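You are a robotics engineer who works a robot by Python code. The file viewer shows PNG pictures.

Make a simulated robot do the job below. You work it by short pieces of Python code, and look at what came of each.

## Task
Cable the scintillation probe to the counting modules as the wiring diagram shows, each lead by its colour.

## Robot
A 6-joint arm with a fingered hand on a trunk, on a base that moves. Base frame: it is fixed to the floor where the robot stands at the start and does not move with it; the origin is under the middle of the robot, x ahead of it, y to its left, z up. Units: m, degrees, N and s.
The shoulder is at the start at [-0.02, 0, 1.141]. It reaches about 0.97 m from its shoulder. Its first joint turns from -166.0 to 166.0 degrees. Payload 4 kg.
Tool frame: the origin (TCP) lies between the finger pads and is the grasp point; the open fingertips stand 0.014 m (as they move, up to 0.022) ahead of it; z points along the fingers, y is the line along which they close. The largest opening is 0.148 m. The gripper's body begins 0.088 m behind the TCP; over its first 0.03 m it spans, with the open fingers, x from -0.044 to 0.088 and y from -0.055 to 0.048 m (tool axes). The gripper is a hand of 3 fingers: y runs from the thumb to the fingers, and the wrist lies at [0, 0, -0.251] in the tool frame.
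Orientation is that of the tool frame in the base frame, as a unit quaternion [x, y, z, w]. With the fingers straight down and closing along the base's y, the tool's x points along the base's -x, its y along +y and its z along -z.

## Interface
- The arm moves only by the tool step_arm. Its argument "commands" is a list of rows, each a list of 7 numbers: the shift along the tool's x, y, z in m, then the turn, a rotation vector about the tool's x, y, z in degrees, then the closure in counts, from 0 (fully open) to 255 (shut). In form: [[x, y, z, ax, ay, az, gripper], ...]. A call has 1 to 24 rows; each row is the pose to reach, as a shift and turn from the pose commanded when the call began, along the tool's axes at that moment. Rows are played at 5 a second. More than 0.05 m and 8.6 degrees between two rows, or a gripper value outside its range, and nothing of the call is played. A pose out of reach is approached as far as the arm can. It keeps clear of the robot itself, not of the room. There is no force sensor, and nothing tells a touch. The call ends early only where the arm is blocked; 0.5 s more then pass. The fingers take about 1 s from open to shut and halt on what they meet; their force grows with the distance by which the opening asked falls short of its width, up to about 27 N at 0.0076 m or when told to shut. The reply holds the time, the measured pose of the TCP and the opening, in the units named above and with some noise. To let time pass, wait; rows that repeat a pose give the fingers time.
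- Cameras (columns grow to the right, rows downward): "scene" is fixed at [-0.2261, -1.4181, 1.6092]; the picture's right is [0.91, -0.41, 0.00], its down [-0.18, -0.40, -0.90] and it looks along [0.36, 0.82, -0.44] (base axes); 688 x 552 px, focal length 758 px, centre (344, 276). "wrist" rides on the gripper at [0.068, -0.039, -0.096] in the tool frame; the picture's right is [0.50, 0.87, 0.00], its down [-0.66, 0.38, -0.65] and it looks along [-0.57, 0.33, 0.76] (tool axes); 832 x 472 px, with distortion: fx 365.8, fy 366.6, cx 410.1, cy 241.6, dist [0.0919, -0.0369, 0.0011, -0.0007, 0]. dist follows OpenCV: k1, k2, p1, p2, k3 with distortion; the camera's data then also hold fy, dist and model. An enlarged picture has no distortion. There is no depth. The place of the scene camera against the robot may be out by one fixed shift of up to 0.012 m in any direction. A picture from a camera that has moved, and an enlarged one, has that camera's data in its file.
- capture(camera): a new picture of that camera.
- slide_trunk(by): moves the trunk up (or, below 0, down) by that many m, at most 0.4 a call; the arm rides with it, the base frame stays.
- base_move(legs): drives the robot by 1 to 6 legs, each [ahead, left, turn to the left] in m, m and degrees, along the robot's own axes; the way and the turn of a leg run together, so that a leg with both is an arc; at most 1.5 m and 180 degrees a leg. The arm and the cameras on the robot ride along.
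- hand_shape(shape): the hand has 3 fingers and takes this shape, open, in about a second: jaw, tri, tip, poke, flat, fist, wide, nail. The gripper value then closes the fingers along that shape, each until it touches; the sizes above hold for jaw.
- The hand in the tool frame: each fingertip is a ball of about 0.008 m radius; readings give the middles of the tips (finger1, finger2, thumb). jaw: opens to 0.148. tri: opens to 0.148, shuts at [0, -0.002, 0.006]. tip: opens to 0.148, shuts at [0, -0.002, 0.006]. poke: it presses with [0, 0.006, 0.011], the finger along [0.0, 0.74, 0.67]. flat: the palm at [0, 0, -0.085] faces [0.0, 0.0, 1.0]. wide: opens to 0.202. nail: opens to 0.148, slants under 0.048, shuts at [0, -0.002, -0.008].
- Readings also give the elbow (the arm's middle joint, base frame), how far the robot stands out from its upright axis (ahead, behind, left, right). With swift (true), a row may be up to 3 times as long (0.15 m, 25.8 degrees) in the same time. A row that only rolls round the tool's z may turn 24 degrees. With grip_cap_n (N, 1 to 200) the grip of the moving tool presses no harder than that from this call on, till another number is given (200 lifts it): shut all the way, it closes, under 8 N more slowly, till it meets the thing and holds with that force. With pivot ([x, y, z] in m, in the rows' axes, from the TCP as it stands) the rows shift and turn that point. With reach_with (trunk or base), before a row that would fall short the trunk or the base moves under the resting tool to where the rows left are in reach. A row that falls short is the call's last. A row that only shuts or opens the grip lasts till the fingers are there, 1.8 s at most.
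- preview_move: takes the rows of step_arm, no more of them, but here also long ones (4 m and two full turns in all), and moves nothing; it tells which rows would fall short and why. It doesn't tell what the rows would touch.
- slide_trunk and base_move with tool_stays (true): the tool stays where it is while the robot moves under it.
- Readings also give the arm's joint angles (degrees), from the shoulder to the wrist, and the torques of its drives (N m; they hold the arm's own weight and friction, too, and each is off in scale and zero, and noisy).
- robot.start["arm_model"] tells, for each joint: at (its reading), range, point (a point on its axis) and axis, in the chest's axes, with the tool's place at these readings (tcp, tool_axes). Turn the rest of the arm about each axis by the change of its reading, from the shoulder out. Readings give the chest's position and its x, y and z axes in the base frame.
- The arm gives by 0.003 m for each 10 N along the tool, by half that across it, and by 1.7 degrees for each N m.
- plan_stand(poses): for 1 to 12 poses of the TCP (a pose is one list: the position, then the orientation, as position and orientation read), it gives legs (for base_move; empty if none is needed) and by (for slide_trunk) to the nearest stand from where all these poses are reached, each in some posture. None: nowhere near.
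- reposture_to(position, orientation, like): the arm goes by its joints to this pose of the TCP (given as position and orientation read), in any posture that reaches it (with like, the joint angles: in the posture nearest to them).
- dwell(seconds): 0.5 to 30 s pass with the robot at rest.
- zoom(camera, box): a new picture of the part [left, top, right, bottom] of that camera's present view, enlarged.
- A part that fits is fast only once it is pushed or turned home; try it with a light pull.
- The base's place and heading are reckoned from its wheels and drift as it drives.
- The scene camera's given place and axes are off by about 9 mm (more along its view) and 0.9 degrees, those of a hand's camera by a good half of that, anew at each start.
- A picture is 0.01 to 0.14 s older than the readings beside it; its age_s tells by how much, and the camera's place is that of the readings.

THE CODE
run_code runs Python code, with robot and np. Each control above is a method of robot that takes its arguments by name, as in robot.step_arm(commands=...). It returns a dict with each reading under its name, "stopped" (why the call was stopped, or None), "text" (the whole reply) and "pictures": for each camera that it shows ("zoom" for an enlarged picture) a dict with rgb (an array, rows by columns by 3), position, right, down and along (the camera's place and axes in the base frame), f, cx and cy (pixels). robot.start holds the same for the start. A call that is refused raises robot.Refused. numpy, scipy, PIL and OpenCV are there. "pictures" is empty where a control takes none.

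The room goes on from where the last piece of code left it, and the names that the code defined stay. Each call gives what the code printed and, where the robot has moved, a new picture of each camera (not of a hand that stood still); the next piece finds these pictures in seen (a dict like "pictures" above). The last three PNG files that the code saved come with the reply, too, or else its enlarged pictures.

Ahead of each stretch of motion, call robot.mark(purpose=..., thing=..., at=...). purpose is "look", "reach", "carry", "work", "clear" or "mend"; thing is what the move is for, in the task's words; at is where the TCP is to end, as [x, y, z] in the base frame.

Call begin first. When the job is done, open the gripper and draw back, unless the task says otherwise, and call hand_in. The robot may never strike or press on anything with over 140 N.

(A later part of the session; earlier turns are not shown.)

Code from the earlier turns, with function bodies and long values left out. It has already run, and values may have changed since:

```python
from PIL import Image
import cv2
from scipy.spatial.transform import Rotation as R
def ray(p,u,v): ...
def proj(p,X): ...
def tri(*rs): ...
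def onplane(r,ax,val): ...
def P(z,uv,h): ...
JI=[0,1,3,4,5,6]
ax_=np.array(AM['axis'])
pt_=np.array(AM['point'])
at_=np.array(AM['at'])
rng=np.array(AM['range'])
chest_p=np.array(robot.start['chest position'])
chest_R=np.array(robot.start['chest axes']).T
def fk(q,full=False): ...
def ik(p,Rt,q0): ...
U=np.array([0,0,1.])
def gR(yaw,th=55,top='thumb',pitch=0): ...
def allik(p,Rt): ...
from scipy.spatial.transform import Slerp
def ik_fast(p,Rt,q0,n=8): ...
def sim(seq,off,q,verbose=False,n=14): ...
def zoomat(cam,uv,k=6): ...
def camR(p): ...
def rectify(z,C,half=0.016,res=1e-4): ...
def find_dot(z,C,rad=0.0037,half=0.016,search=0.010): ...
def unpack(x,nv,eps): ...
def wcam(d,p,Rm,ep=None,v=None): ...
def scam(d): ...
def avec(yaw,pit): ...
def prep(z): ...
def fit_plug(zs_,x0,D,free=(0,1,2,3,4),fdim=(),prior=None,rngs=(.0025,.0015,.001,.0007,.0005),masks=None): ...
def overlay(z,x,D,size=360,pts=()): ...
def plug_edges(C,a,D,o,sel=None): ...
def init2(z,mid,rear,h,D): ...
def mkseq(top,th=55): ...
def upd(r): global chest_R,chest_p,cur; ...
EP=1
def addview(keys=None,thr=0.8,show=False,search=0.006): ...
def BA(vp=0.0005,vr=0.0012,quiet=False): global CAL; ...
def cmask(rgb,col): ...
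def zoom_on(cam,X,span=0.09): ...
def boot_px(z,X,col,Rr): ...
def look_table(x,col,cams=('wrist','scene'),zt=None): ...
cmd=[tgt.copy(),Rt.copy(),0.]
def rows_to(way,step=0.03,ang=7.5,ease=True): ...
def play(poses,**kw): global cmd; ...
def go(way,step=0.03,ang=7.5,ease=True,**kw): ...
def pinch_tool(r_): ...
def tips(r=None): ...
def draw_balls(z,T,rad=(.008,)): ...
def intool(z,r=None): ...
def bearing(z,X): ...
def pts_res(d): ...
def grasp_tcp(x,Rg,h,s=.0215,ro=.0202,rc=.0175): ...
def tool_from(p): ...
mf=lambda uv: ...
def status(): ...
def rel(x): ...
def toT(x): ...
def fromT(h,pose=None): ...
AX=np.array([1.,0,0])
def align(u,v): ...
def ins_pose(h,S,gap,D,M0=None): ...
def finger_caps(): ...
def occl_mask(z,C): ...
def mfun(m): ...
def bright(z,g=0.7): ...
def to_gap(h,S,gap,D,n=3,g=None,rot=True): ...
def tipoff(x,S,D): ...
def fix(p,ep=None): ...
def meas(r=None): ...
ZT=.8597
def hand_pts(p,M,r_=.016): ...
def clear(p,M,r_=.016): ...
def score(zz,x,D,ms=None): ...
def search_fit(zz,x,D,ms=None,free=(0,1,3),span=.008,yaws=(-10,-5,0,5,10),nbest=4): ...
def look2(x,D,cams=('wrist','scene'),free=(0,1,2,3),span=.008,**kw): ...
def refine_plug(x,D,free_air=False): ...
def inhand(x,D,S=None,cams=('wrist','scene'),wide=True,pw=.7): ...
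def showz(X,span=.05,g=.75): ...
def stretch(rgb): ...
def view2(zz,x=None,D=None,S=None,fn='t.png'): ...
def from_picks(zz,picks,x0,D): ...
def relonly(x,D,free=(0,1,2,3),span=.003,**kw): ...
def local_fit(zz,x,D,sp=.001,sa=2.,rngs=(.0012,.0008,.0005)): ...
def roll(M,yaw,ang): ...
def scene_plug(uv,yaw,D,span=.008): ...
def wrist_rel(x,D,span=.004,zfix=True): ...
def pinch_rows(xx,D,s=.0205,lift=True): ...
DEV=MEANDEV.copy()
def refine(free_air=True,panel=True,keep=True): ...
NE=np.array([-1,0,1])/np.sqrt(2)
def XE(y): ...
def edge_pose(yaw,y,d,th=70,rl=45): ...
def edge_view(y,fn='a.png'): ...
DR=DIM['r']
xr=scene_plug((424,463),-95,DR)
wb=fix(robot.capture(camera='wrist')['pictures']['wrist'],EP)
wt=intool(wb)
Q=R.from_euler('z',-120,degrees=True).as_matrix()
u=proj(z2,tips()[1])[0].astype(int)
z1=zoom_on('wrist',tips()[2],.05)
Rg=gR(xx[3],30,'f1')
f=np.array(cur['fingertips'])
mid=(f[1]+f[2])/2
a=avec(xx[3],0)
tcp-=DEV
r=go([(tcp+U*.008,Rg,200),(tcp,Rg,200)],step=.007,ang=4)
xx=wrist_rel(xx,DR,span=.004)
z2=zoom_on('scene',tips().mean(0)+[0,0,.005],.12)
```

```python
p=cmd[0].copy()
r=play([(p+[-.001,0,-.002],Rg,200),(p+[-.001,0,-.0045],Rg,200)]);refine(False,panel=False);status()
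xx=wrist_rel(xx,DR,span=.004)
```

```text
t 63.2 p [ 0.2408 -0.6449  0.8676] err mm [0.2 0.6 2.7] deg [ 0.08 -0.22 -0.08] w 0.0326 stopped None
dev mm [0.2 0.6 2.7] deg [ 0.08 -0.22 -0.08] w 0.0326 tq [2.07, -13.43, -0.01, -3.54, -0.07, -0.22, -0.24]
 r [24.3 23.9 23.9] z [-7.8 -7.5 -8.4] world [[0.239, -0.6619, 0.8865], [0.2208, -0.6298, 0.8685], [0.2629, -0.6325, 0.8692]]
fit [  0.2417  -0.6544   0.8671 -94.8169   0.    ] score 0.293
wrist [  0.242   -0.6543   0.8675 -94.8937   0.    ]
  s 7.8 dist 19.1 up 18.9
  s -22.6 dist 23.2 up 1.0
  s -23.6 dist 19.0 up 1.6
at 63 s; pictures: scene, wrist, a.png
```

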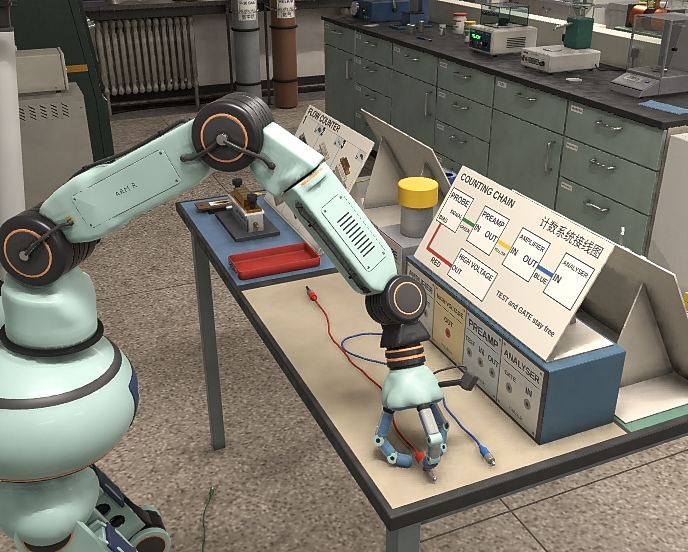

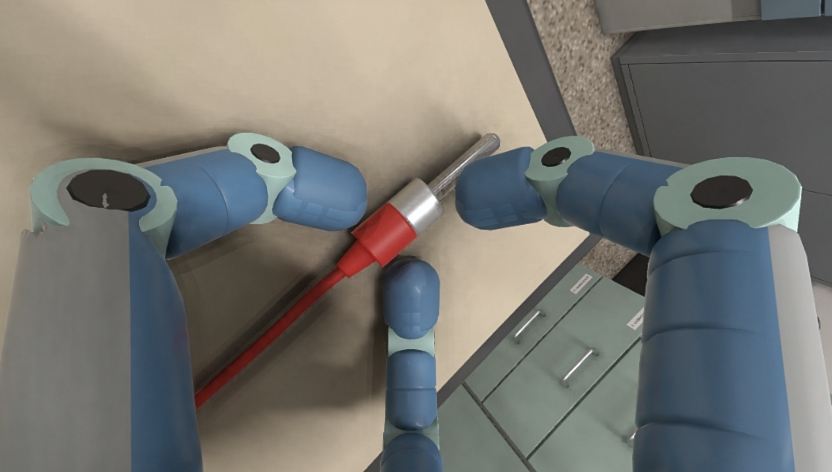

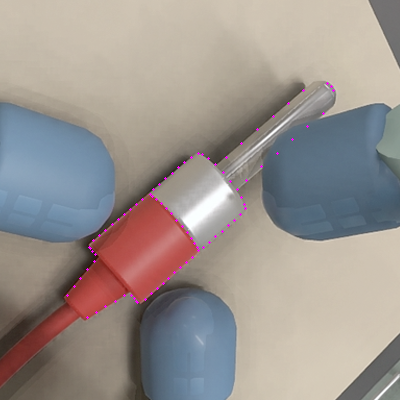

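```python
p=cmd[0].copy()+[.001,0,0]
r=play([(p+[0,0,-.0005],Rg,215),(p+[0,0,-.0015],Rg,230),(p+[0,0,-.002],Rg,250)],grip_cap_n=5);refine(False,panel=False);status()
zz=showz(xx[:3]-a*.008,.08)
ms=[mfun(occl_mask(z,xx[:3]-a*.019)) for z in zz]
x2,_,e=fit_plug(zz[:1],xx,DR,masks=ms[:1],prior=lambda v:np.r_[(v[:3]-xx[:3])/.003,(v[3:]-xx[3:])/5]);print(x2);rel(x2)
x3,_,e=fit_plug(zz[1:],xr,DR,(0,2,3,4),masks=ms[1:]);print(xr,x3)
view2(zz,x2,DR)
```

```text
t 64.4 p [ 0.2422 -0.6444  0.8646] err mm [0.5 1.1 1.7] deg [ 0.21 -0.29  0.06] w 0.0187 stopped None
dev mm [0.5 1.1 1.7] deg [ 0.21 -0.29  0.06] w 0.0187 tq [2.07, -13.39, -0.06, -3.87, 0.0, 0.14, -0.02]
 r [17.9 13.9 16.8] z [-8.8 -7.6 -9.4] world [[0.2412, -0.6555, 0.8811], [0.2305, -0.6343, 0.8681], [0.2577, -0.6338, 0.8687]]
[  0.2426  -0.6538   0.8668 -94.4941  -0.0826]
  s 1.8 dist 14.4 up 14.3
  s -18.4 dist 13.7 up 1.3
  s -21.1 dist 13.7 up 1.9
[  0.2408  -0.6543   0.8671 -95.1609   0.    ] [  0.2409  -0.6543   0.8669 -94.8966  -0.5217]
at 64 s; pictures: scene, wrist, t.png
```

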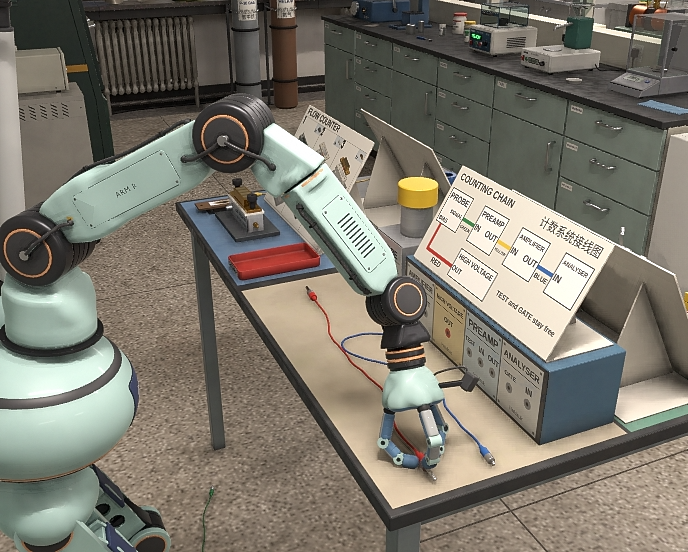

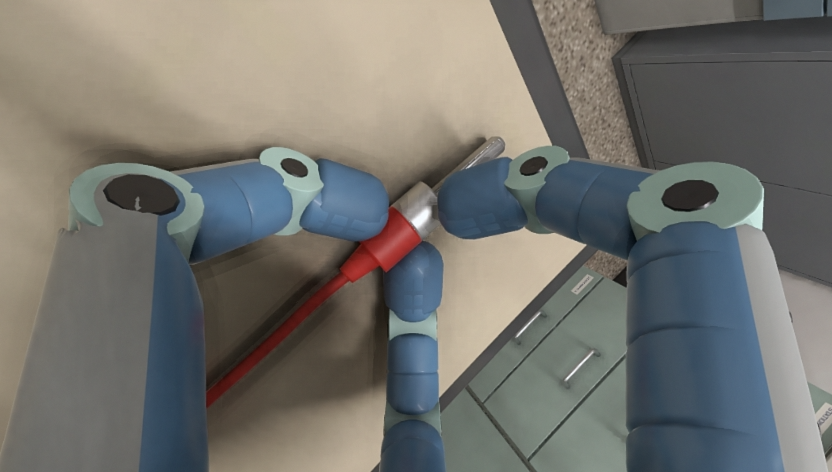

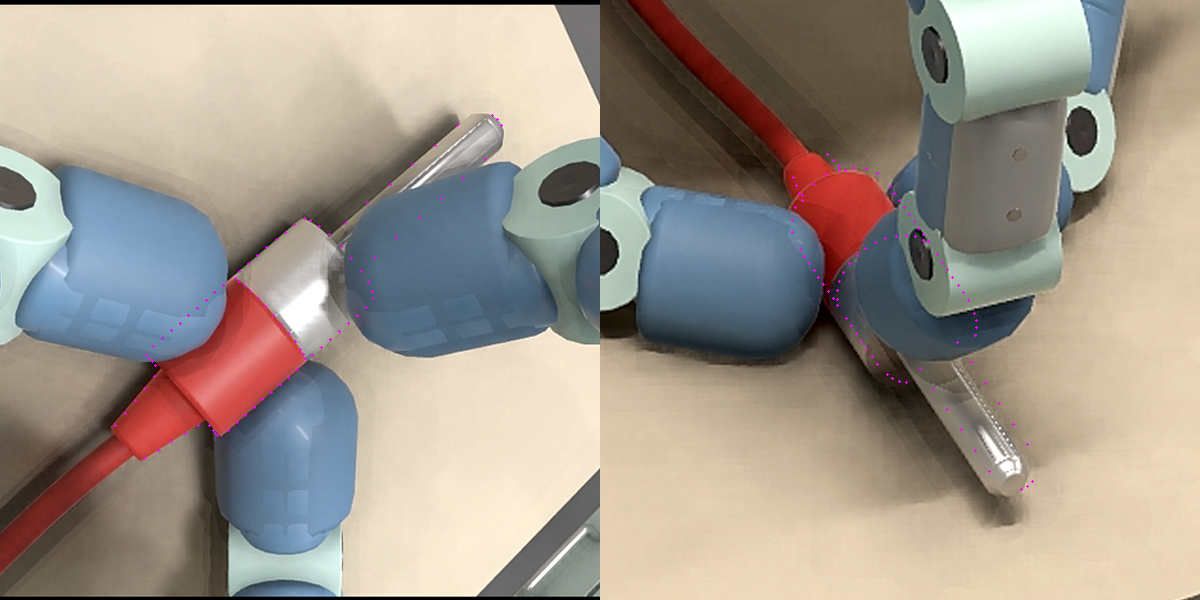

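```python
h=toT(x2);p=cmd[0].copy()
robot.mark(purpose='carry',thing='red lead, near plug',at=(p+[-.02,.03,.035]).tolist())
R2=gR(-92,45,'f1')
r=go([(p+[0,0,.012],Rg,250),(p+[-.02,.03,.035],R2,250)],step=.010,ang=5,grip_cap_n=6);refine(panel=False);status()
x=fromT(h);zz=showz(x[:3]-avec(*x[3:])*.004,.09);view2(zz,x,DR)
```

```text
t 66.2 p [ 0.2217 -0.6147  0.8994] err mm [0.1 0.8 1.5] deg [ 0.08 -0.01 -0.04] w 0.0166 stopped None
dev mm [-1.   0.9  0.2] deg [ 0.08 -0.01 -0.04] w 0.0166 tq [1.85, -15.24, 0.09, -6.03, -0.32, -0.67, -0.06]
 r [15.3 14.4 16.8] z [-9.4 -7.3 -9.4] world [[0.2206, -0.6188, 0.9156], [0.2083, -0.6042, 0.8985], [0.2357, -0.6026, 0.8989]]
at 66 s; pictures: scene, wrist, t.png
```

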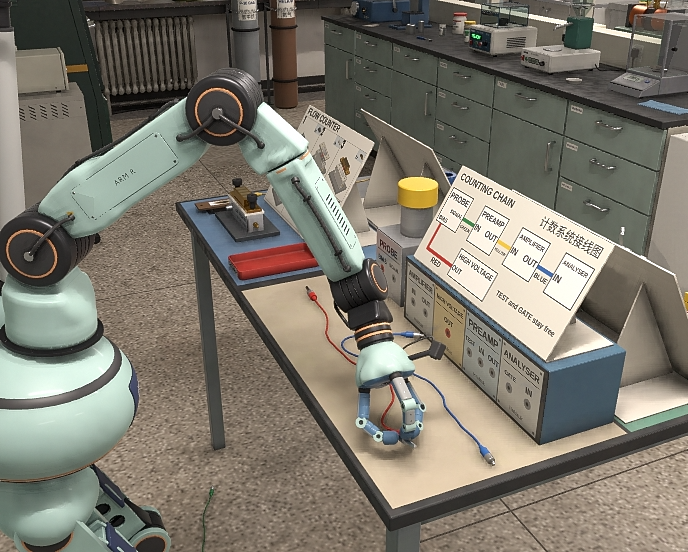

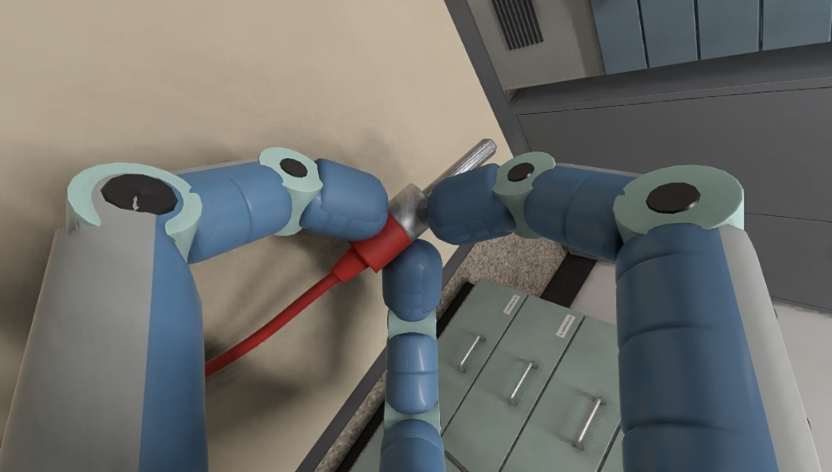

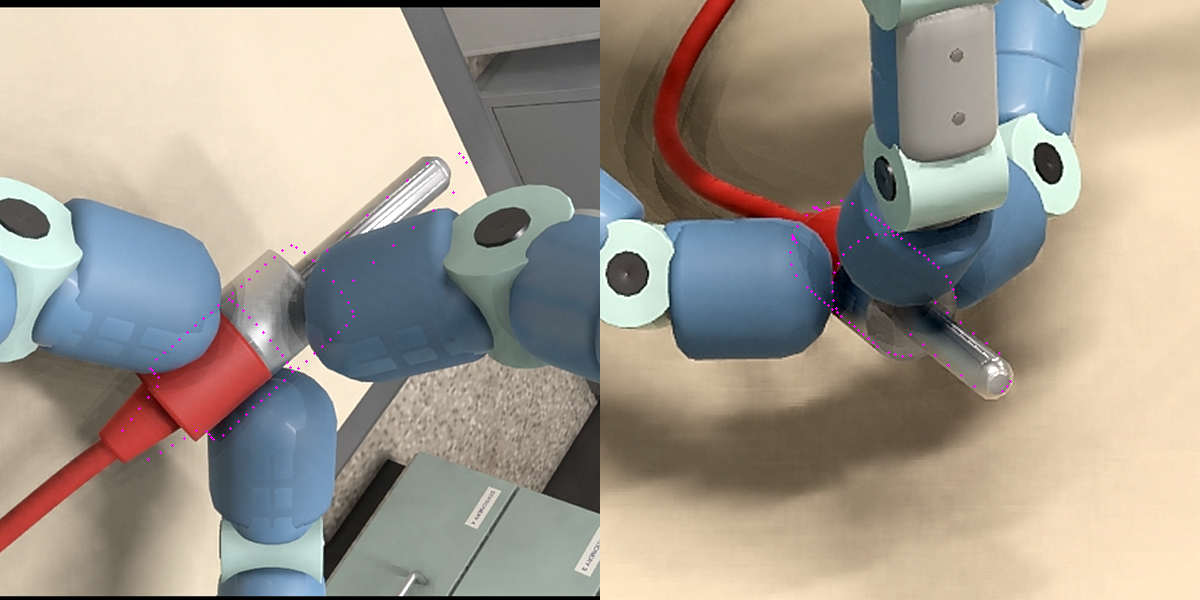

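```python
def finger_caps():
    p,M=meas();out=[];nail=cur['shape']=='nail'
    for t in np.array(cur['fingertips']):
        rr=np.hypot(*t[:2]);e=np.r_[t[:2]/rr,0];ph=np.radians(63 if nail else np.interp(rr,[.008,.02,.08],[50,38,-10]))
        k1=t+.0215*(e*np.sin(ph)-U*np.cos(ph));k2=e*(.050+.45*min(rr,.03))+U*-.046 if nail else e*(.044+.35*min(rr,.03))+U*-.038;b=e*.03+U*-.09
        t2=t+.002*(e*np.sin(ph)-U*np.cos(ph))+.002*(e*np.cos(ph)+U*np.sin(ph))
        out+=[(t2,k1,.0108),(k1,k2,.0115),(k2,b,.012)]
    return [(p+M@a,p+M@b,rr) for a,b,rr in out]
xp=from_picks(zz,[(0,.026,(430,176)),(1,.026,(394,372)),(0,-.0375,(112,449))],x,DR);rel(xp)
x2=local_fit(zz[:1],xp,DR,sp=.002,sa=3);view2(zz,x2,DR)
x3=local_fit(zz,x2,DR,sp=.002,sa=3);view2(zz,x3,DR,fn='a.png')
```

```text
picks [  0.2226  -0.6215   0.9008 -91.2146  16.1843] [-0.4 -1.  -1.2 -0.3  0.3 -0.2  0.6  0.   0.1]
  s 1.5 dist 15.0 up 14.3
  s -17.0 dist 14.8 up 2.4
  s -19.0 dist 13.2 up 3.4
local [  0.2223  -0.6211   0.9005 -91.7918  16.045 ] 0.199 0.224
  s 1.9 dist 15.2 up 14.5
  s -16.4 dist 14.8 up 2.5
  s -18.7 dist 13.3 up 3.5
local [  0.2223  -0.6212   0.9005 -92.0284  15.6244] 0.198 0.199
  s 1.8 dist 15.3 up 14.6
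  s -16.4 dist 14.8 up 2.5
  s -18.8 dist 13.2 up 3.5
at 66 s; pictures: t.png, a.png
```

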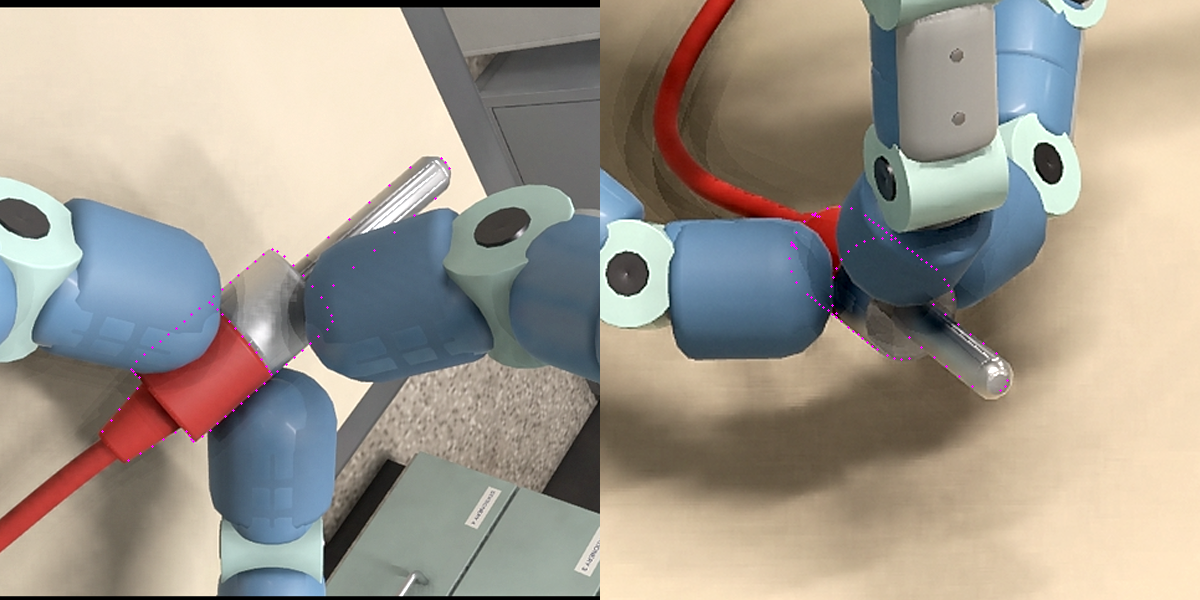

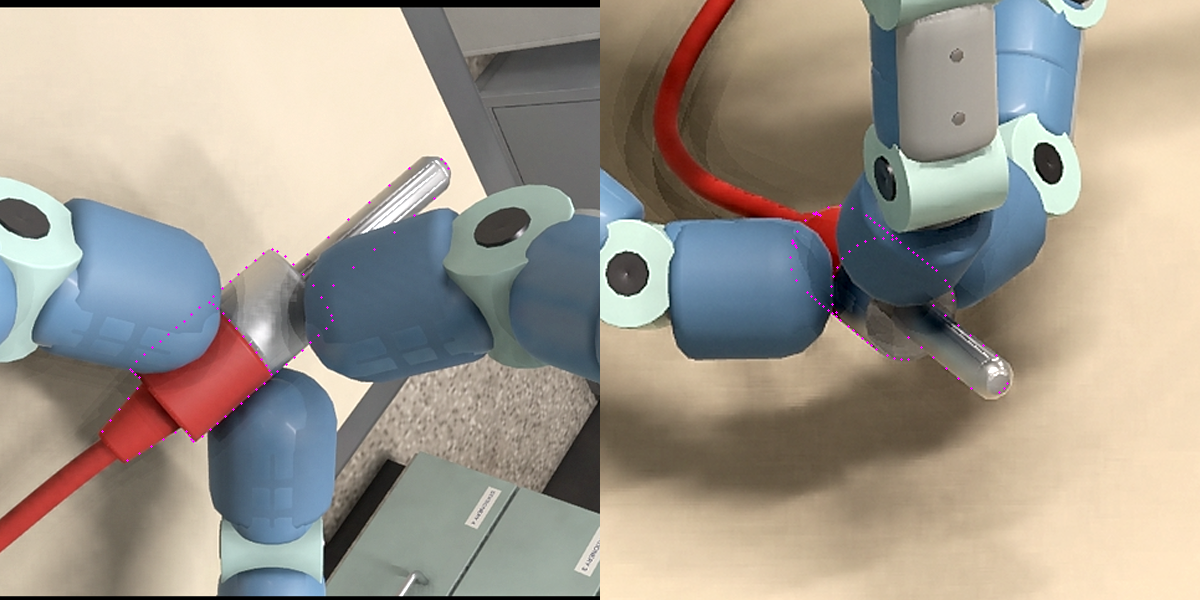

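```python
h=toT(x3)
def check(poses):
    q=np.array(cur['joint angles']);Q=[]
    for p,M,g in poses:q,e=ik_fast(p,M,q,12);Q.append(q)
    Q=np.array(Q);print('end q',np.round(Q[-1][JI]),'margin',np.round(np.minimum(Q-rng[:,0],rng[:,1]-Q)[:,JI].min(0)),'min|j6|',np.abs(Q[:,5]).min().round(),'max step',np.abs(np.diff(Q,axis=0)).max().round() if len(Q)>1 else 0);return Q
def apex(y): return np.array([XE(y),y,ZT-.0003])
AE=avec(-90.2,0);M0=roll(gR(-90.2,29,'f1'),-90,45);M=align(M0@h[3:],AE)@M0
YC=-.625;tp=apex(YC)+NE*(DR['R']+.004)-M@h[:3]-DEV
Mm=Slerp([0,1],R.from_matrix([cmd[1],M]))(.7).as_matrix()
rows=rows_to([(np.array([.170,-.612,.895]),Mm,250),(tp,M,250)],.014,6.5);check(rows)
robot.mark(purpose='work',thing='red near plug: seat it between all three fingers on the table edge',at=tp.tolist())
r=play(rows);refine(panel=False);status()
edge_view(YC);x=fromT(h);zz=showz(x[:3]-avec(*x[3:])*.004,.09);view2(zz,x,DR)
```

```text
end q [ 54.  44. 130. -20. -51. 131.] margin [110.  74.  17.  74.  64.  41.] min|j6| 25.0 max step 20.0
t 68.7 p [ 0.1376 -0.6186  0.8667] err mm [-0.5  0.4  0.8] deg [ 0.04  0.1  -0.2 ] w 0.0156 stopped None
dev mm [-1.1  0.8  0.1] deg [ 0.04  0.1  -0.2 ] w 0.0156 tq [2.88, -13.42, -0.09, -2.87, 0.01, -1.1, -0.12]
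 r [13.9 14.4 16.8] z [-8.3 -7.3 -9.4] world [[0.127, -0.6262, 0.8758], [0.1259, -0.6086, 0.8592], [0.1445, -0.6064, 0.8792]]
at 69 s; pictures: scene, wrist, a.png, t.png
```

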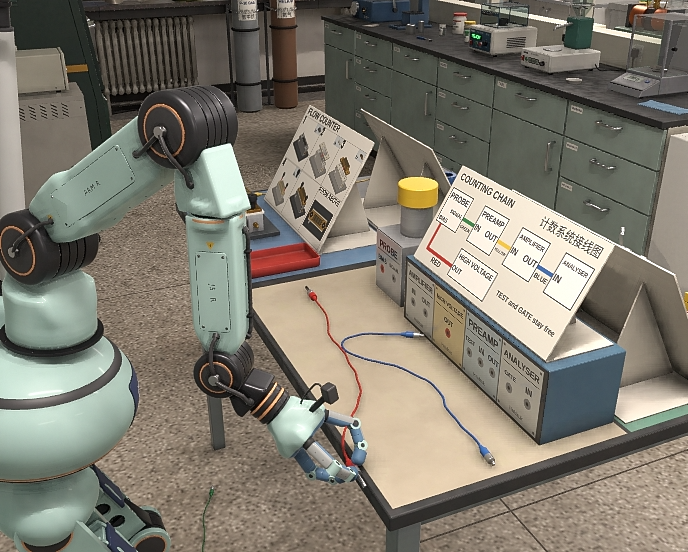

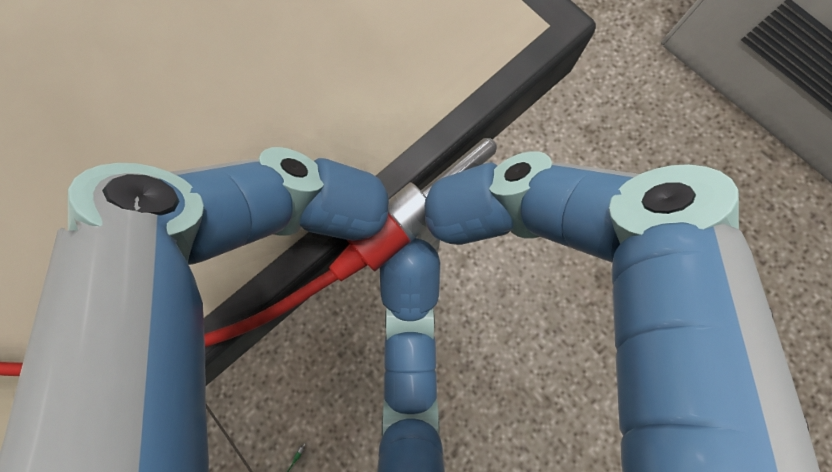

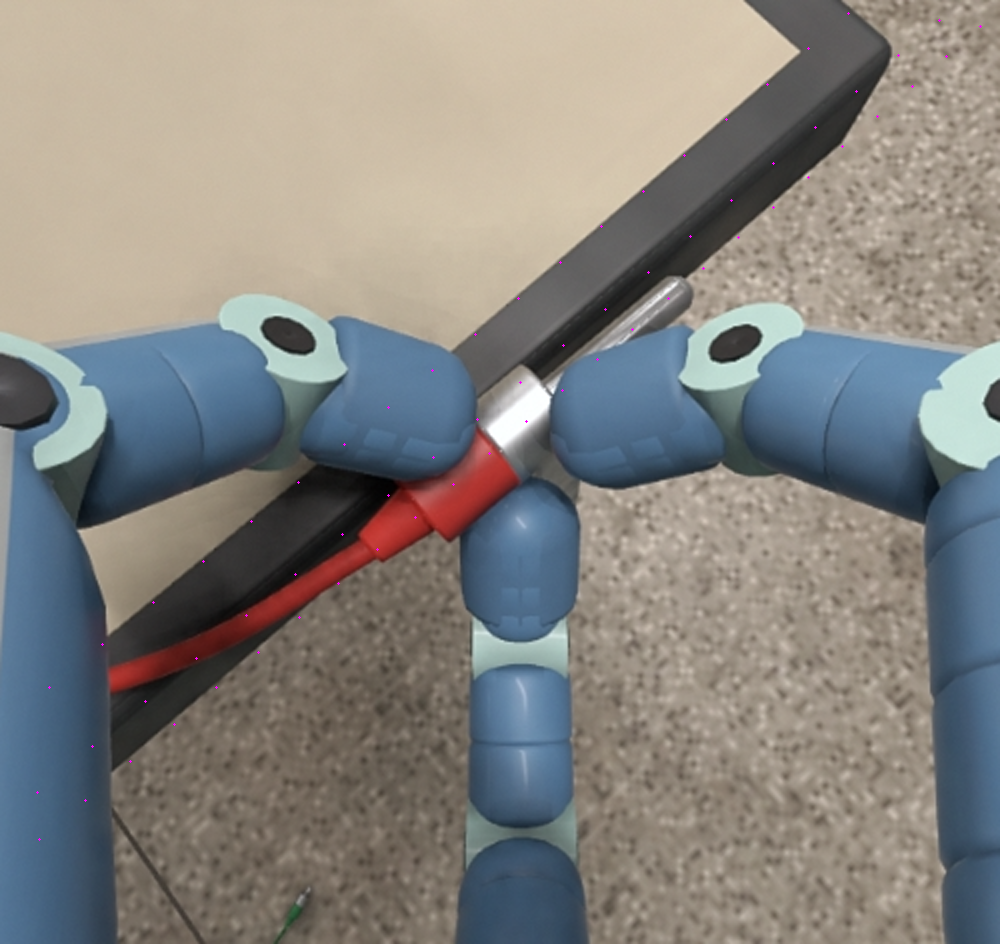

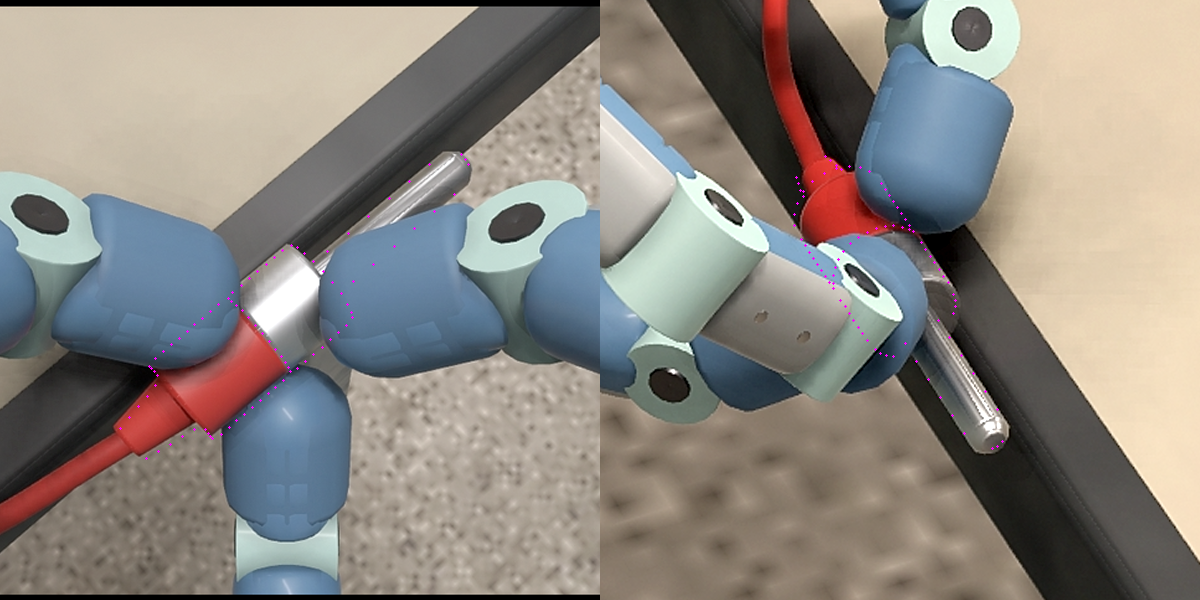

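```python
wb=fix(robot.capture(camera='wrist')['pictures']['wrist'],EP);G2=onplane(ray(wb,300,452),2,.006);print('green other plug',G2,onplane(ray(wb,289,470),2,.004))
x2=local_fit(zz,x,DR,sp=.002,sa=3);h=toT(x2)
p0,M0,g=cmd;p1=p0-NE*.0045;C=x2[:3]-NE*.0045
M2=roll(gR(-90.2,65,'f1'),-90,45);ct=np.array([0,0,-.008])
yc=C[1]+.018;p2=apex(yc)+NE*(DR['R']-.001)-M2@ct-DEV
f=np.array(cur['fingertips']);mid=(f[1]+f[2])/2;mo=np.array([-.866*.00875,-.5*.00875,-.008])
m1=p1+M0@mo;m2=p2+M2@mo;sl=Slerp([0,1],R.from_matrix([M0,M2]));print('pinch line',(m1+DEV-apex(yc))*1e3,(m2+DEV-apex(yc))*1e3)
rows=[(p0-NE*.0025,M0,g),(p1,M0,g),(p1,M0,222)]
for u,v in zip((.2,.4,.6,.8,1),(.25,.55,.8,.95,1)):
    Mi=sl(u).as_matrix();rows.append((m1+(m2-m1)*v-Mi@mo,Mi,222))
rows.append((p2,M2,255));check(rows)
r=play(rows,grip_cap_n=8);refine(False,panel=False);status()
x=np.r_[C-NE*.0005,-90,0];zz=showz(x[:3]-avec(*x[3:])*.004,.09);view2(zz,x,DR)
```

```text
green other plug [ 0.0733 -0.154   0.006 ] [ 0.0603 -0.1105  0.004 ]
local [  0.1387  -0.625    0.8667 -91.1022  -0.1238] 0.167 0.214
  s 1.4 dist 14.8 up 9.1
  s -16.1 dist 15.1 up -7.6
  s -18.8 dist 13.5 up 12.4
pinch line [-7.8013  0.4941  5.0713] [ 1.0911  3.6978 -1.0727]
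end q [ 31.  56. 125.  39. -76. 115.] margin [111.  62.  16. 125.  39.  41.] min|j6| 51.0 max step 13.0
t 71.4 p [ 0.1443 -0.6149  0.8628] err mm [-0.8  0.2  1.2] deg [ 0.05  0.26 -0.12] w 0.0126 stopped None
dev mm [-0.8  0.2  1.2] deg [ 0.05  0.26 -0.12] w 0.0126 tq [1.59, -14.42, -0.01, -1.57, -0.16, -1.1, -0.06]
 r [15.8 11.5 13.1] z [-8.8 -9.7 -9. ] world [[0.1318, -0.6136, 0.8758], [0.1386, -0.6035, 0.855], [0.1538, -0.6043, 0.8699]]
at 71 s; pictures: scene, wrist, t.png
```

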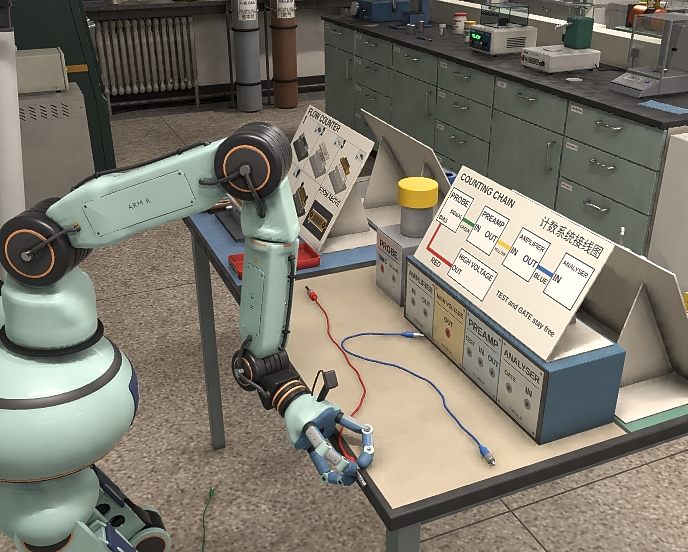

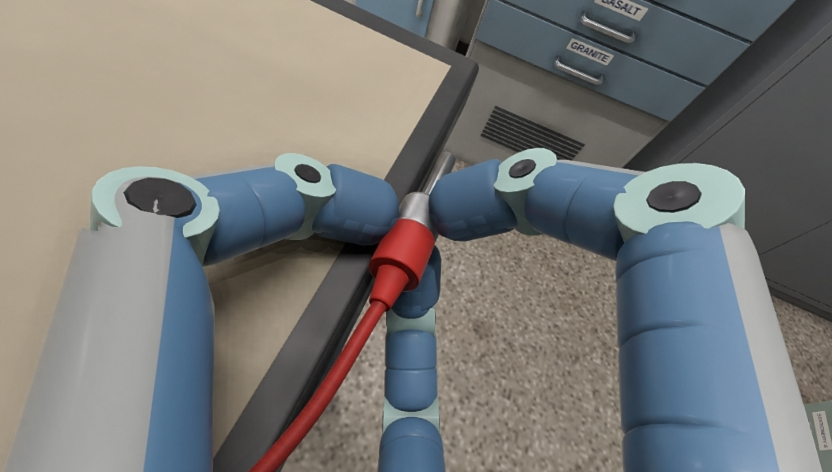

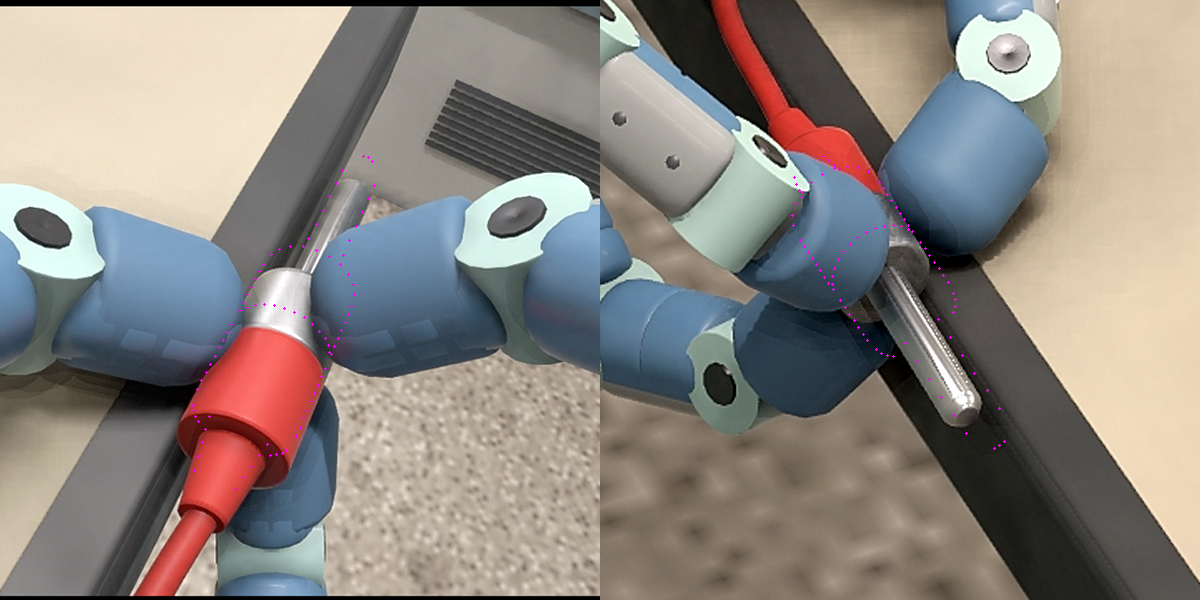

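```python
xp=from_picks(zz,[(0,.026,(347,194)),(1,.026,(360,402)),(0,-.0375,(203,513)),(0,-.0275,(233,445))],x,DR);rel(xp)
x2=local_fit(zz[:1],xp,DR,sp=.002,sa=3);view2(zz,x2,DR);print(toT(x2),np.degrees(np.arccos(toT(x2)[5])))
```

```text
picks [  0.1418  -0.6191   0.8653 -89.8623  -4.1198] [ 2.3  2.2  3.  -1.1 -0.1 -0.6  0.2  0.6 -0.3  0.  -0.2]
  s -6.3 dist 14.2 up 10.0
  s -14.9 dist 11.9 up -11.4
  s -15.1 dist 12.6 up 3.5
local [  0.1419  -0.6174   0.8664 -89.4802  -3.9298] 0.199 0.249
  s -4.5 dist 13.5 up 9.0
  s -13.2 dist 12.8 up -12.4
  s -13.2 dist 12.3 up 2.5
[0.0047 0.0018 0.0005 0.3032 0.2169 0.9279] 21.889752417615046
at 71 s; pictures: t.png
```

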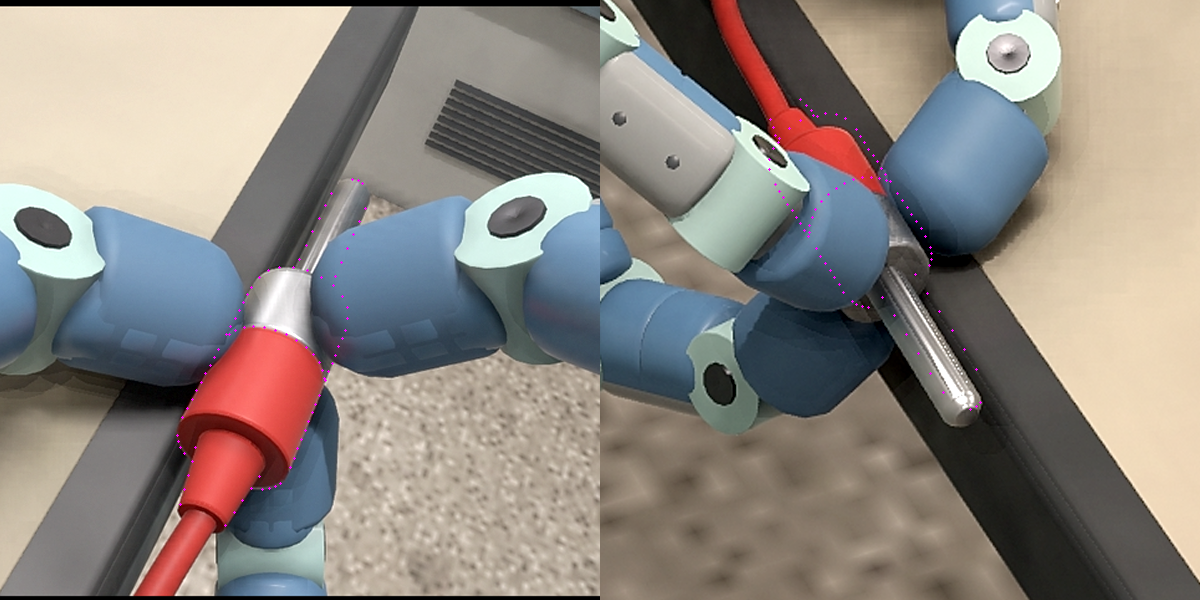

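```python
h=toT(x2);S=CAL['F']['hv'];tp,M=ins_pose(h,S,.008,DR,gR(0,68,'f1'));tp=tp-DEV;print(clear(tp,M,.014))
p0,M0,g=cmd;sl=Slerp([0,1],R.from_matrix([M0,M]))
rows=rows_to([(p0+NE*.012+U*.006,M0,g),(np.array([.19,-.55,.93]),sl(.35).as_matrix(),g),(np.array([.32,-.41,.93]),sl(.92).as_matrix(),g),(tp,M,g)],.024,7);check(rows)
robot.mark(purpose='carry',thing='red lead, near plug, to HIGH VOLTAGE OUT',at=tp.tolist())
r=play(rows,grip_cap_n=18);refine();status()
x=fromT(h);tipoff(x,S,DR);zz=showz(x[:3]+AX*.002,.09);view2(zz,x,DR,S)
```

```text
{'f1tip': 16, 'f2tip': 24}
end q [ 26.  47. 115. -32. -60.  69.] margin [130.  64.   9. 127.  24.  57.] min|j6| 60.0 max step 5.0
t 75.7 p [ 0.3934 -0.3893  0.9094] err mm [-0.5  2.2 -0.7] deg [0.24 0.09 0.18] w 0.0113 stopped None
view ['hv', 'test', 'pre_in', 'pre_out', 'gate', 'an_in', 's_amp_br', 's_pre_br', 's_an_bl']
corr mm [-0.19 -0.94  0.4 ] deg [ 0.01 -0.05 -0.08] rms 0.059 dev [-0.7  1.1 -0.3]
dev mm [-0.7  1.1 -0.3] deg [0.25 0.04 0.1 ] w 0.0113 tq [1.43, -15.49, 0.03, -4.03, 0.07, -1.08, 0.0]
 r [14.5 10.9 12.2] z [ -9.1  -9.2 -10. ] world [[0.3901, -0.3898, 0.9266], [0.3831, -0.4003, 0.9085], [0.3813, -0.38, 0.9082]]
tip - socket mm [-7.36  0.27 -0.17] yaw,pitch [ 0.1 -0. ]
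at 77 s; pictures: scene, wrist, t.png
```

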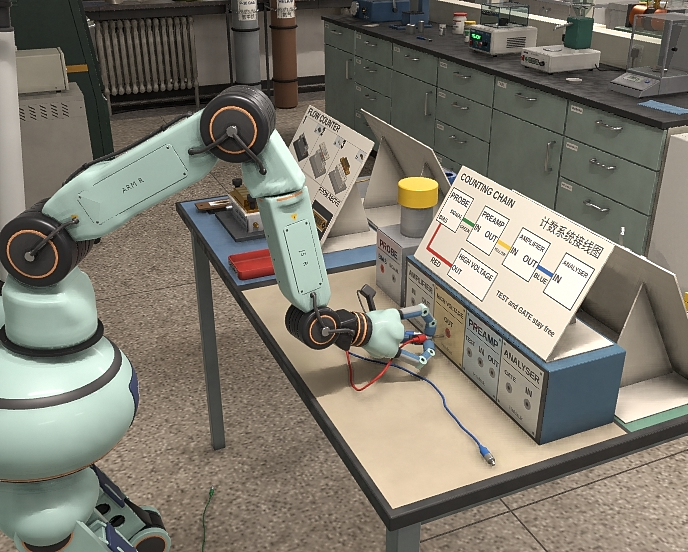

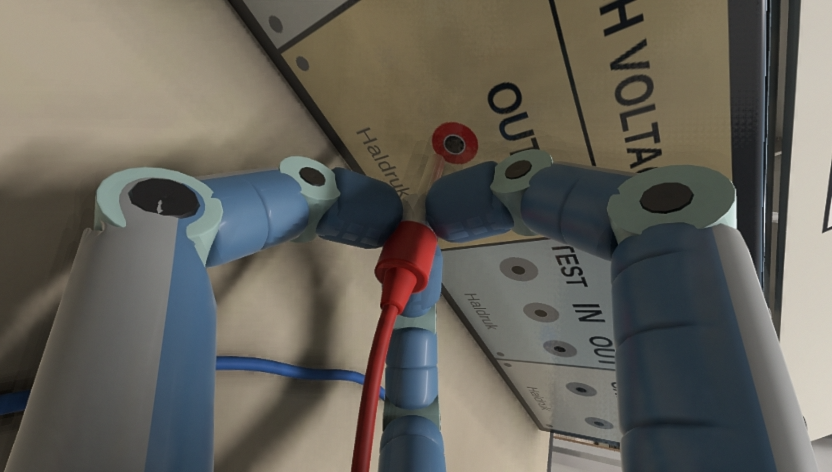

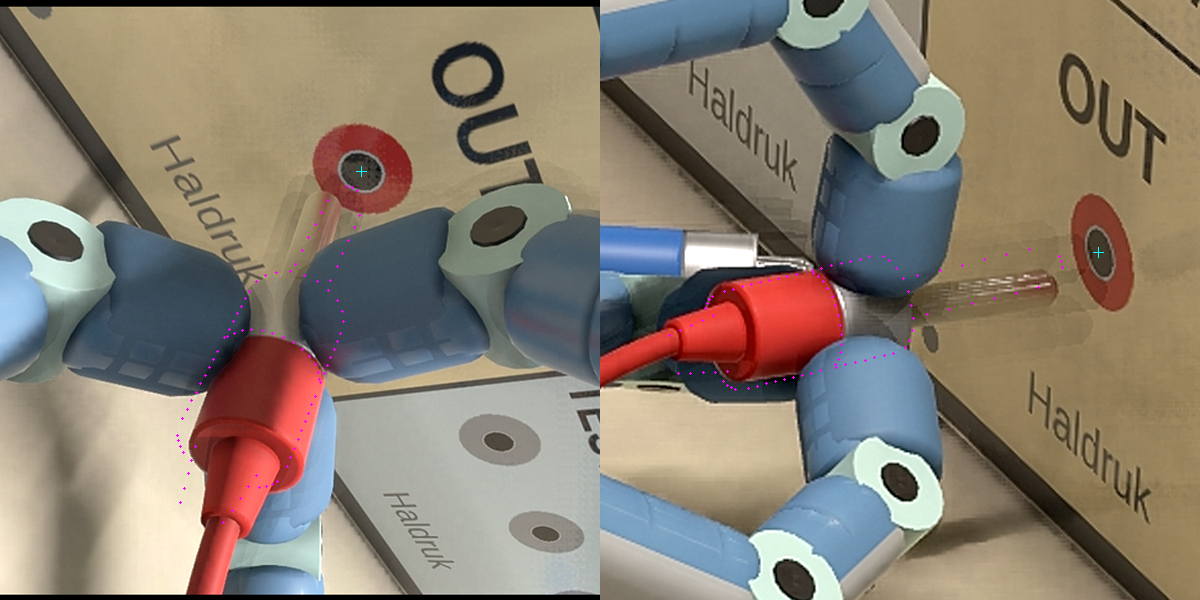

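```python
xp=from_picks(zz,[(0,.026,(322,203)),(1,.026,(441,285)),(0,-.0375,(227,522)),(1,-.0375,(80,339)),(0,-.0275,(244,462))],x,DR);rel(xp);tipoff(xp,S,DR)
x2=local_fit(zz,xp,DR,sp=.001,sa=2);tipoff(x2,S,DR);view2(zz,x2,DR,S)
```

```text
picks [ 0.396  -0.3897  0.9132  2.5124 -6.0869] [ 0.7  1.3 -2.3  0.1  0.3 -0.2 -0.4  2.   1.7 -3.  -0.1  0.1 -0.3]
  s -7.3 dist 12.7 up 12.6
  s -12.7 dist 11.8 up -6.1
  s -13.6 dist 12.2 up -6.4
tip - socket mm [-7.    1.26 -4.26] yaw,pitch [ 2.5 -6.1]
local [ 0.3948 -0.3897  0.9131  1.4932 -7.1021] 0.173 0.225
  s -6.4 dist 12.9 up 12.8
  s -11.3 dist 11.9 up -6.0
  s -12.5 dist 12.0 up -6.4
tip - socket mm [-8.16  0.67 -4.91] yaw,pitch [ 1.5 -7.1]
at 77 s; pictures: t.png
```

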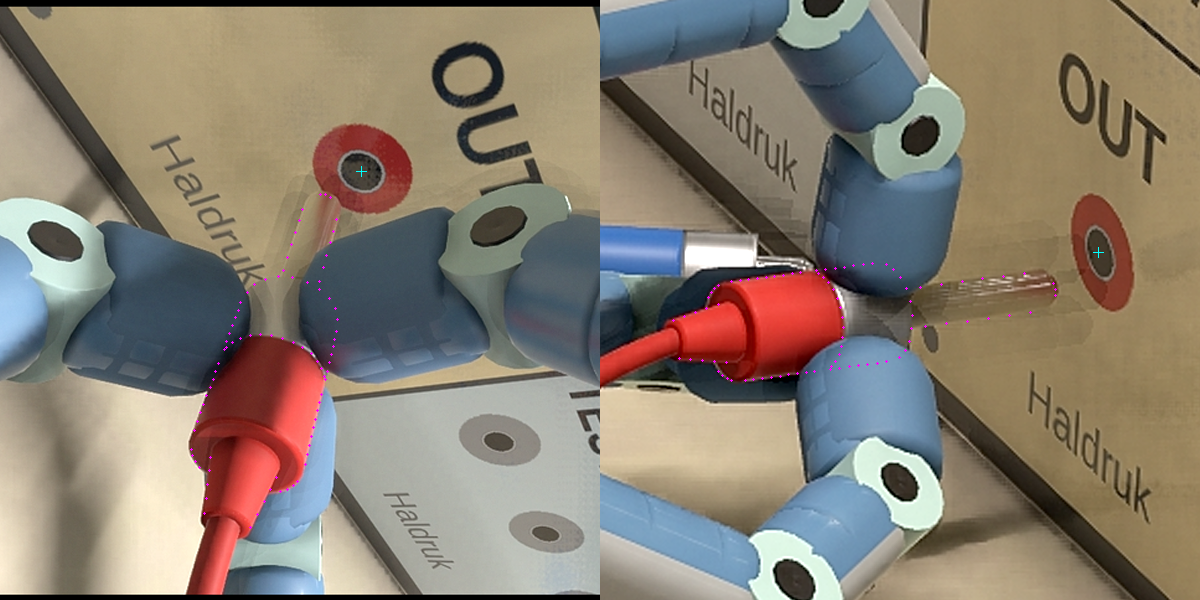

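```python
h=toT(x2)
robot.mark(purpose='work',thing='red plug into HIGH VOLTAGE OUT',at=(S-M@h[:3]).tolist())
r=play(to_gap(h,S,.0015,DR,n=3));refine();status();x=fromT(h);tipoff(x,S,DR)
zz=showz(x[:3]+AX*.002,.09);x2=local_fit(zz,x,DR);tipoff(x2,S,DR);view2(zz,x2,DR,S)
```

```text
t 77.9 p [ 0.3984 -0.3897  0.9126] err mm [-2.3  1.7  1.3] deg [ 0.1   0.11 -0.16] w 0.0113 stopped None
view ['test', 'pre_in', 'pre_out', 'gate', 'an_in', 's_amp_br', 's_pre_br', 's_an_bl', 's_an_br']
corr mm [ 0.58 -0.95 -1.69] deg [-0.09 -0.04 -0.01] rms 0.22 dev [-1.7  0.6 -0.2]
dev mm [-1.7  0.6 -0.2] deg [ 0.01  0.07 -0.17] w 0.0113 tq [1.56, -15.13, 0.06, -3.7, 0.05, -1.32, -0.02]
 r [14.5 10.9 12.2] z [ -9.1  -9.2 -10. ] world [[0.3939, -0.39, 0.9273], [0.3889, -0.4004, 0.9085], [0.3878, -0.3801, 0.908]]
tip - socket mm [-2.49 -0.66  0.06] yaw,pitch [-0.3 -0. ]
local [ 0.4004 -0.3902  0.9145 -0.5757 -0.4625] 0.229 0.231
  s -6.6 dist 12.8 up 12.8
  s -11.4 dist 12.0 up -6.0
  s -12.7 dist 12.0 up -6.6
tip - socket mm [-2.35 -0.8  -0.2 ] yaw,pitch [-0.6 -0.5]
at 78 s; pictures: scene, wrist, t.png
```

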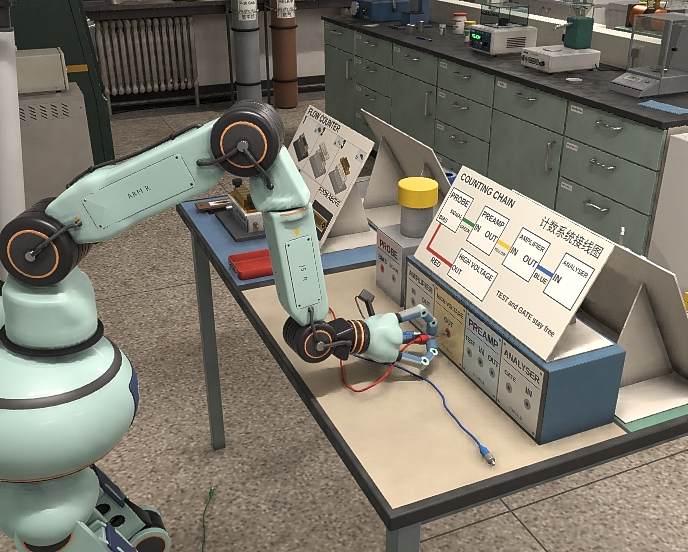

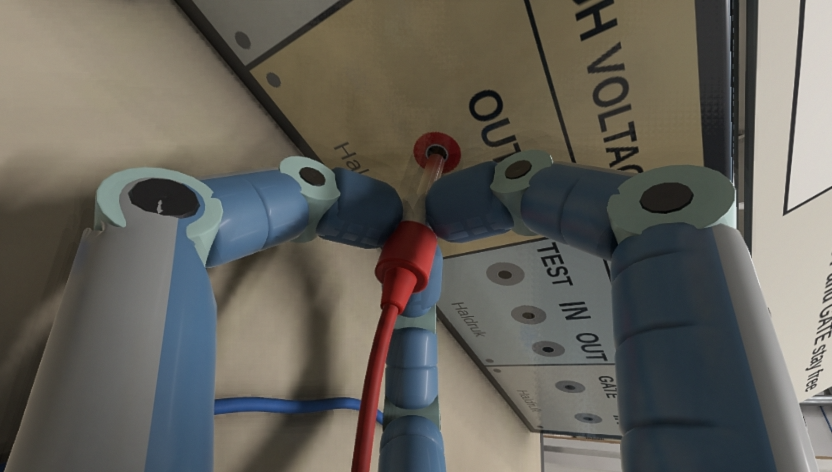

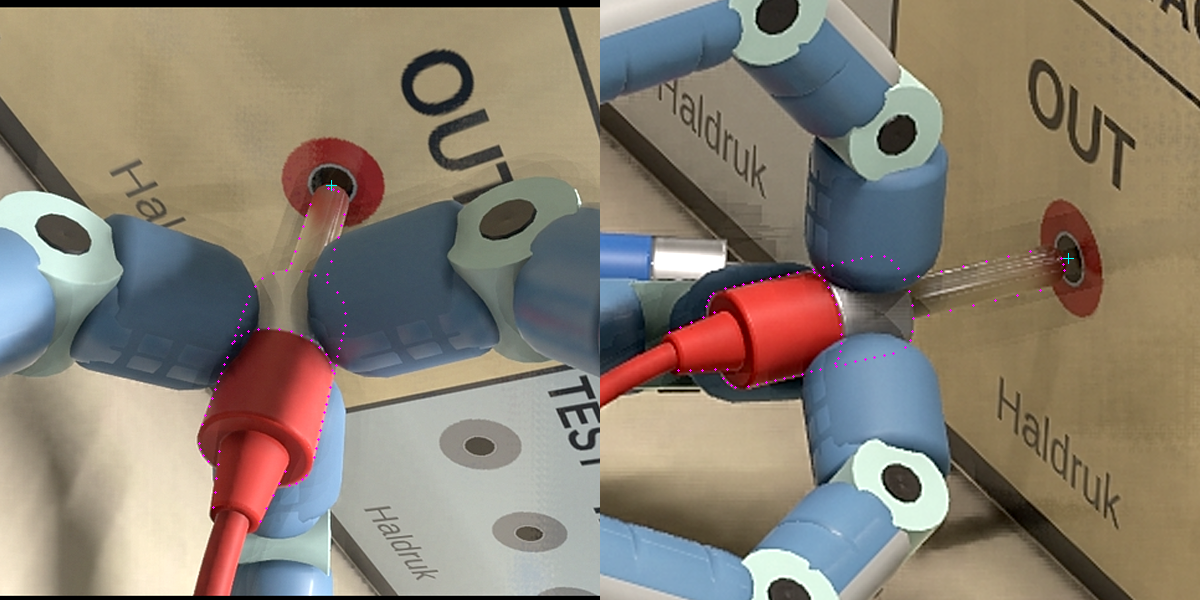

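```python
h=toT(x2);tq0=np.array(cur['joint torques'])
def force(tq0=None):
    q=np.array(cur['joint angles']);pp,RR=fk(q);Rm=chest_R.copy();t=chest_p.copy();J=[]
    for j in JI:
        a=Rm@ax_[j];c=Rm@pt_[j]+t;J.append(np.cross(a,pp-c));Rj=R.from_rotvec(ax_[j]/np.linalg.norm(ax_[j])*np.radians(q[j]-at_[j])).as_matrix();t=t+Rm@(pt_[j]-Rj@pt_[j]);Rm=Rm@Rj
    w=np.array([.5,.5,.4,.15,.15,.1]);F=np.linalg.lstsq(np.array(J)/w[:,None],(np.array(cur['joint torques'])-tq0)[JI]/w,rcond=None)[0];print('force on world N',np.round(F,1));return F
p,M,g=cmd;p=p+[0,.0007,.0002]
r=play([(p+AX*d,M,g) for d in(.0015,.004,.007,.0095)]);refine(False,keep=False);status();force(tq0);x=fromT(h);tipoff(x,S,DR)
zz=showz(x[:3]+AX*.002,.09);x2=local_fit(zz,x,DR,sp=.003,sa=3,rngs=(.003,.002,.001,.0005));tipoff(x2,S,DR);view2(zz,x2,DR,S)
```

```text
t 79.1 p [ 0.4089 -0.3901  0.9107] err mm [-1.3  0.5 -0.8] deg [ 0.01  0.17 -0.21] w 0.0113 stopped None
view ['test', 'pre_in', 'pre_out', 'gate', 'an_in', 's_amp_br', 's_pre_br', 's_an_bl', 's_an_br']
corr mm [ 0.24 -0.03  0.2 ] deg [-0.   -0.09  0.04] rms 0.065 dev [-0.9  0.5 -0.4]
dev mm [-0.9  0.5 -0.4] deg [ 0.01  0.08 -0.17] w 0.0113 tq [1.36, -15.38, 0.11, -3.77, 0.06, -1.19, -0.07]
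 r [14.5 10.9 12.2] z [ -9.1  -9.2 -10. ] world [[0.4041, -0.3894, 0.9273], [0.3991, -0.3998, 0.9085], [0.398, -0.3794, 0.9079]]
force on world N [ 0.7 -0.  -0.4]
tip - socket mm [ 7.9  -0.17 -0.25] yaw,pitch [-0.6 -0.5]
local [ 0.4107 -0.3895  0.9144 -0.258  -0.5295] 0.234 0.233
  s -6.7 dist 12.8 up 12.8
  s -11.5 dist 12.0 up -6.1
  s -12.6 dist 11.9 up -6.6
tip - socket mm [ 7.93  0.08 -0.28] yaw,pitch [-0.3 -0.5]
at 79 s; pictures: scene, wrist, t.png
```

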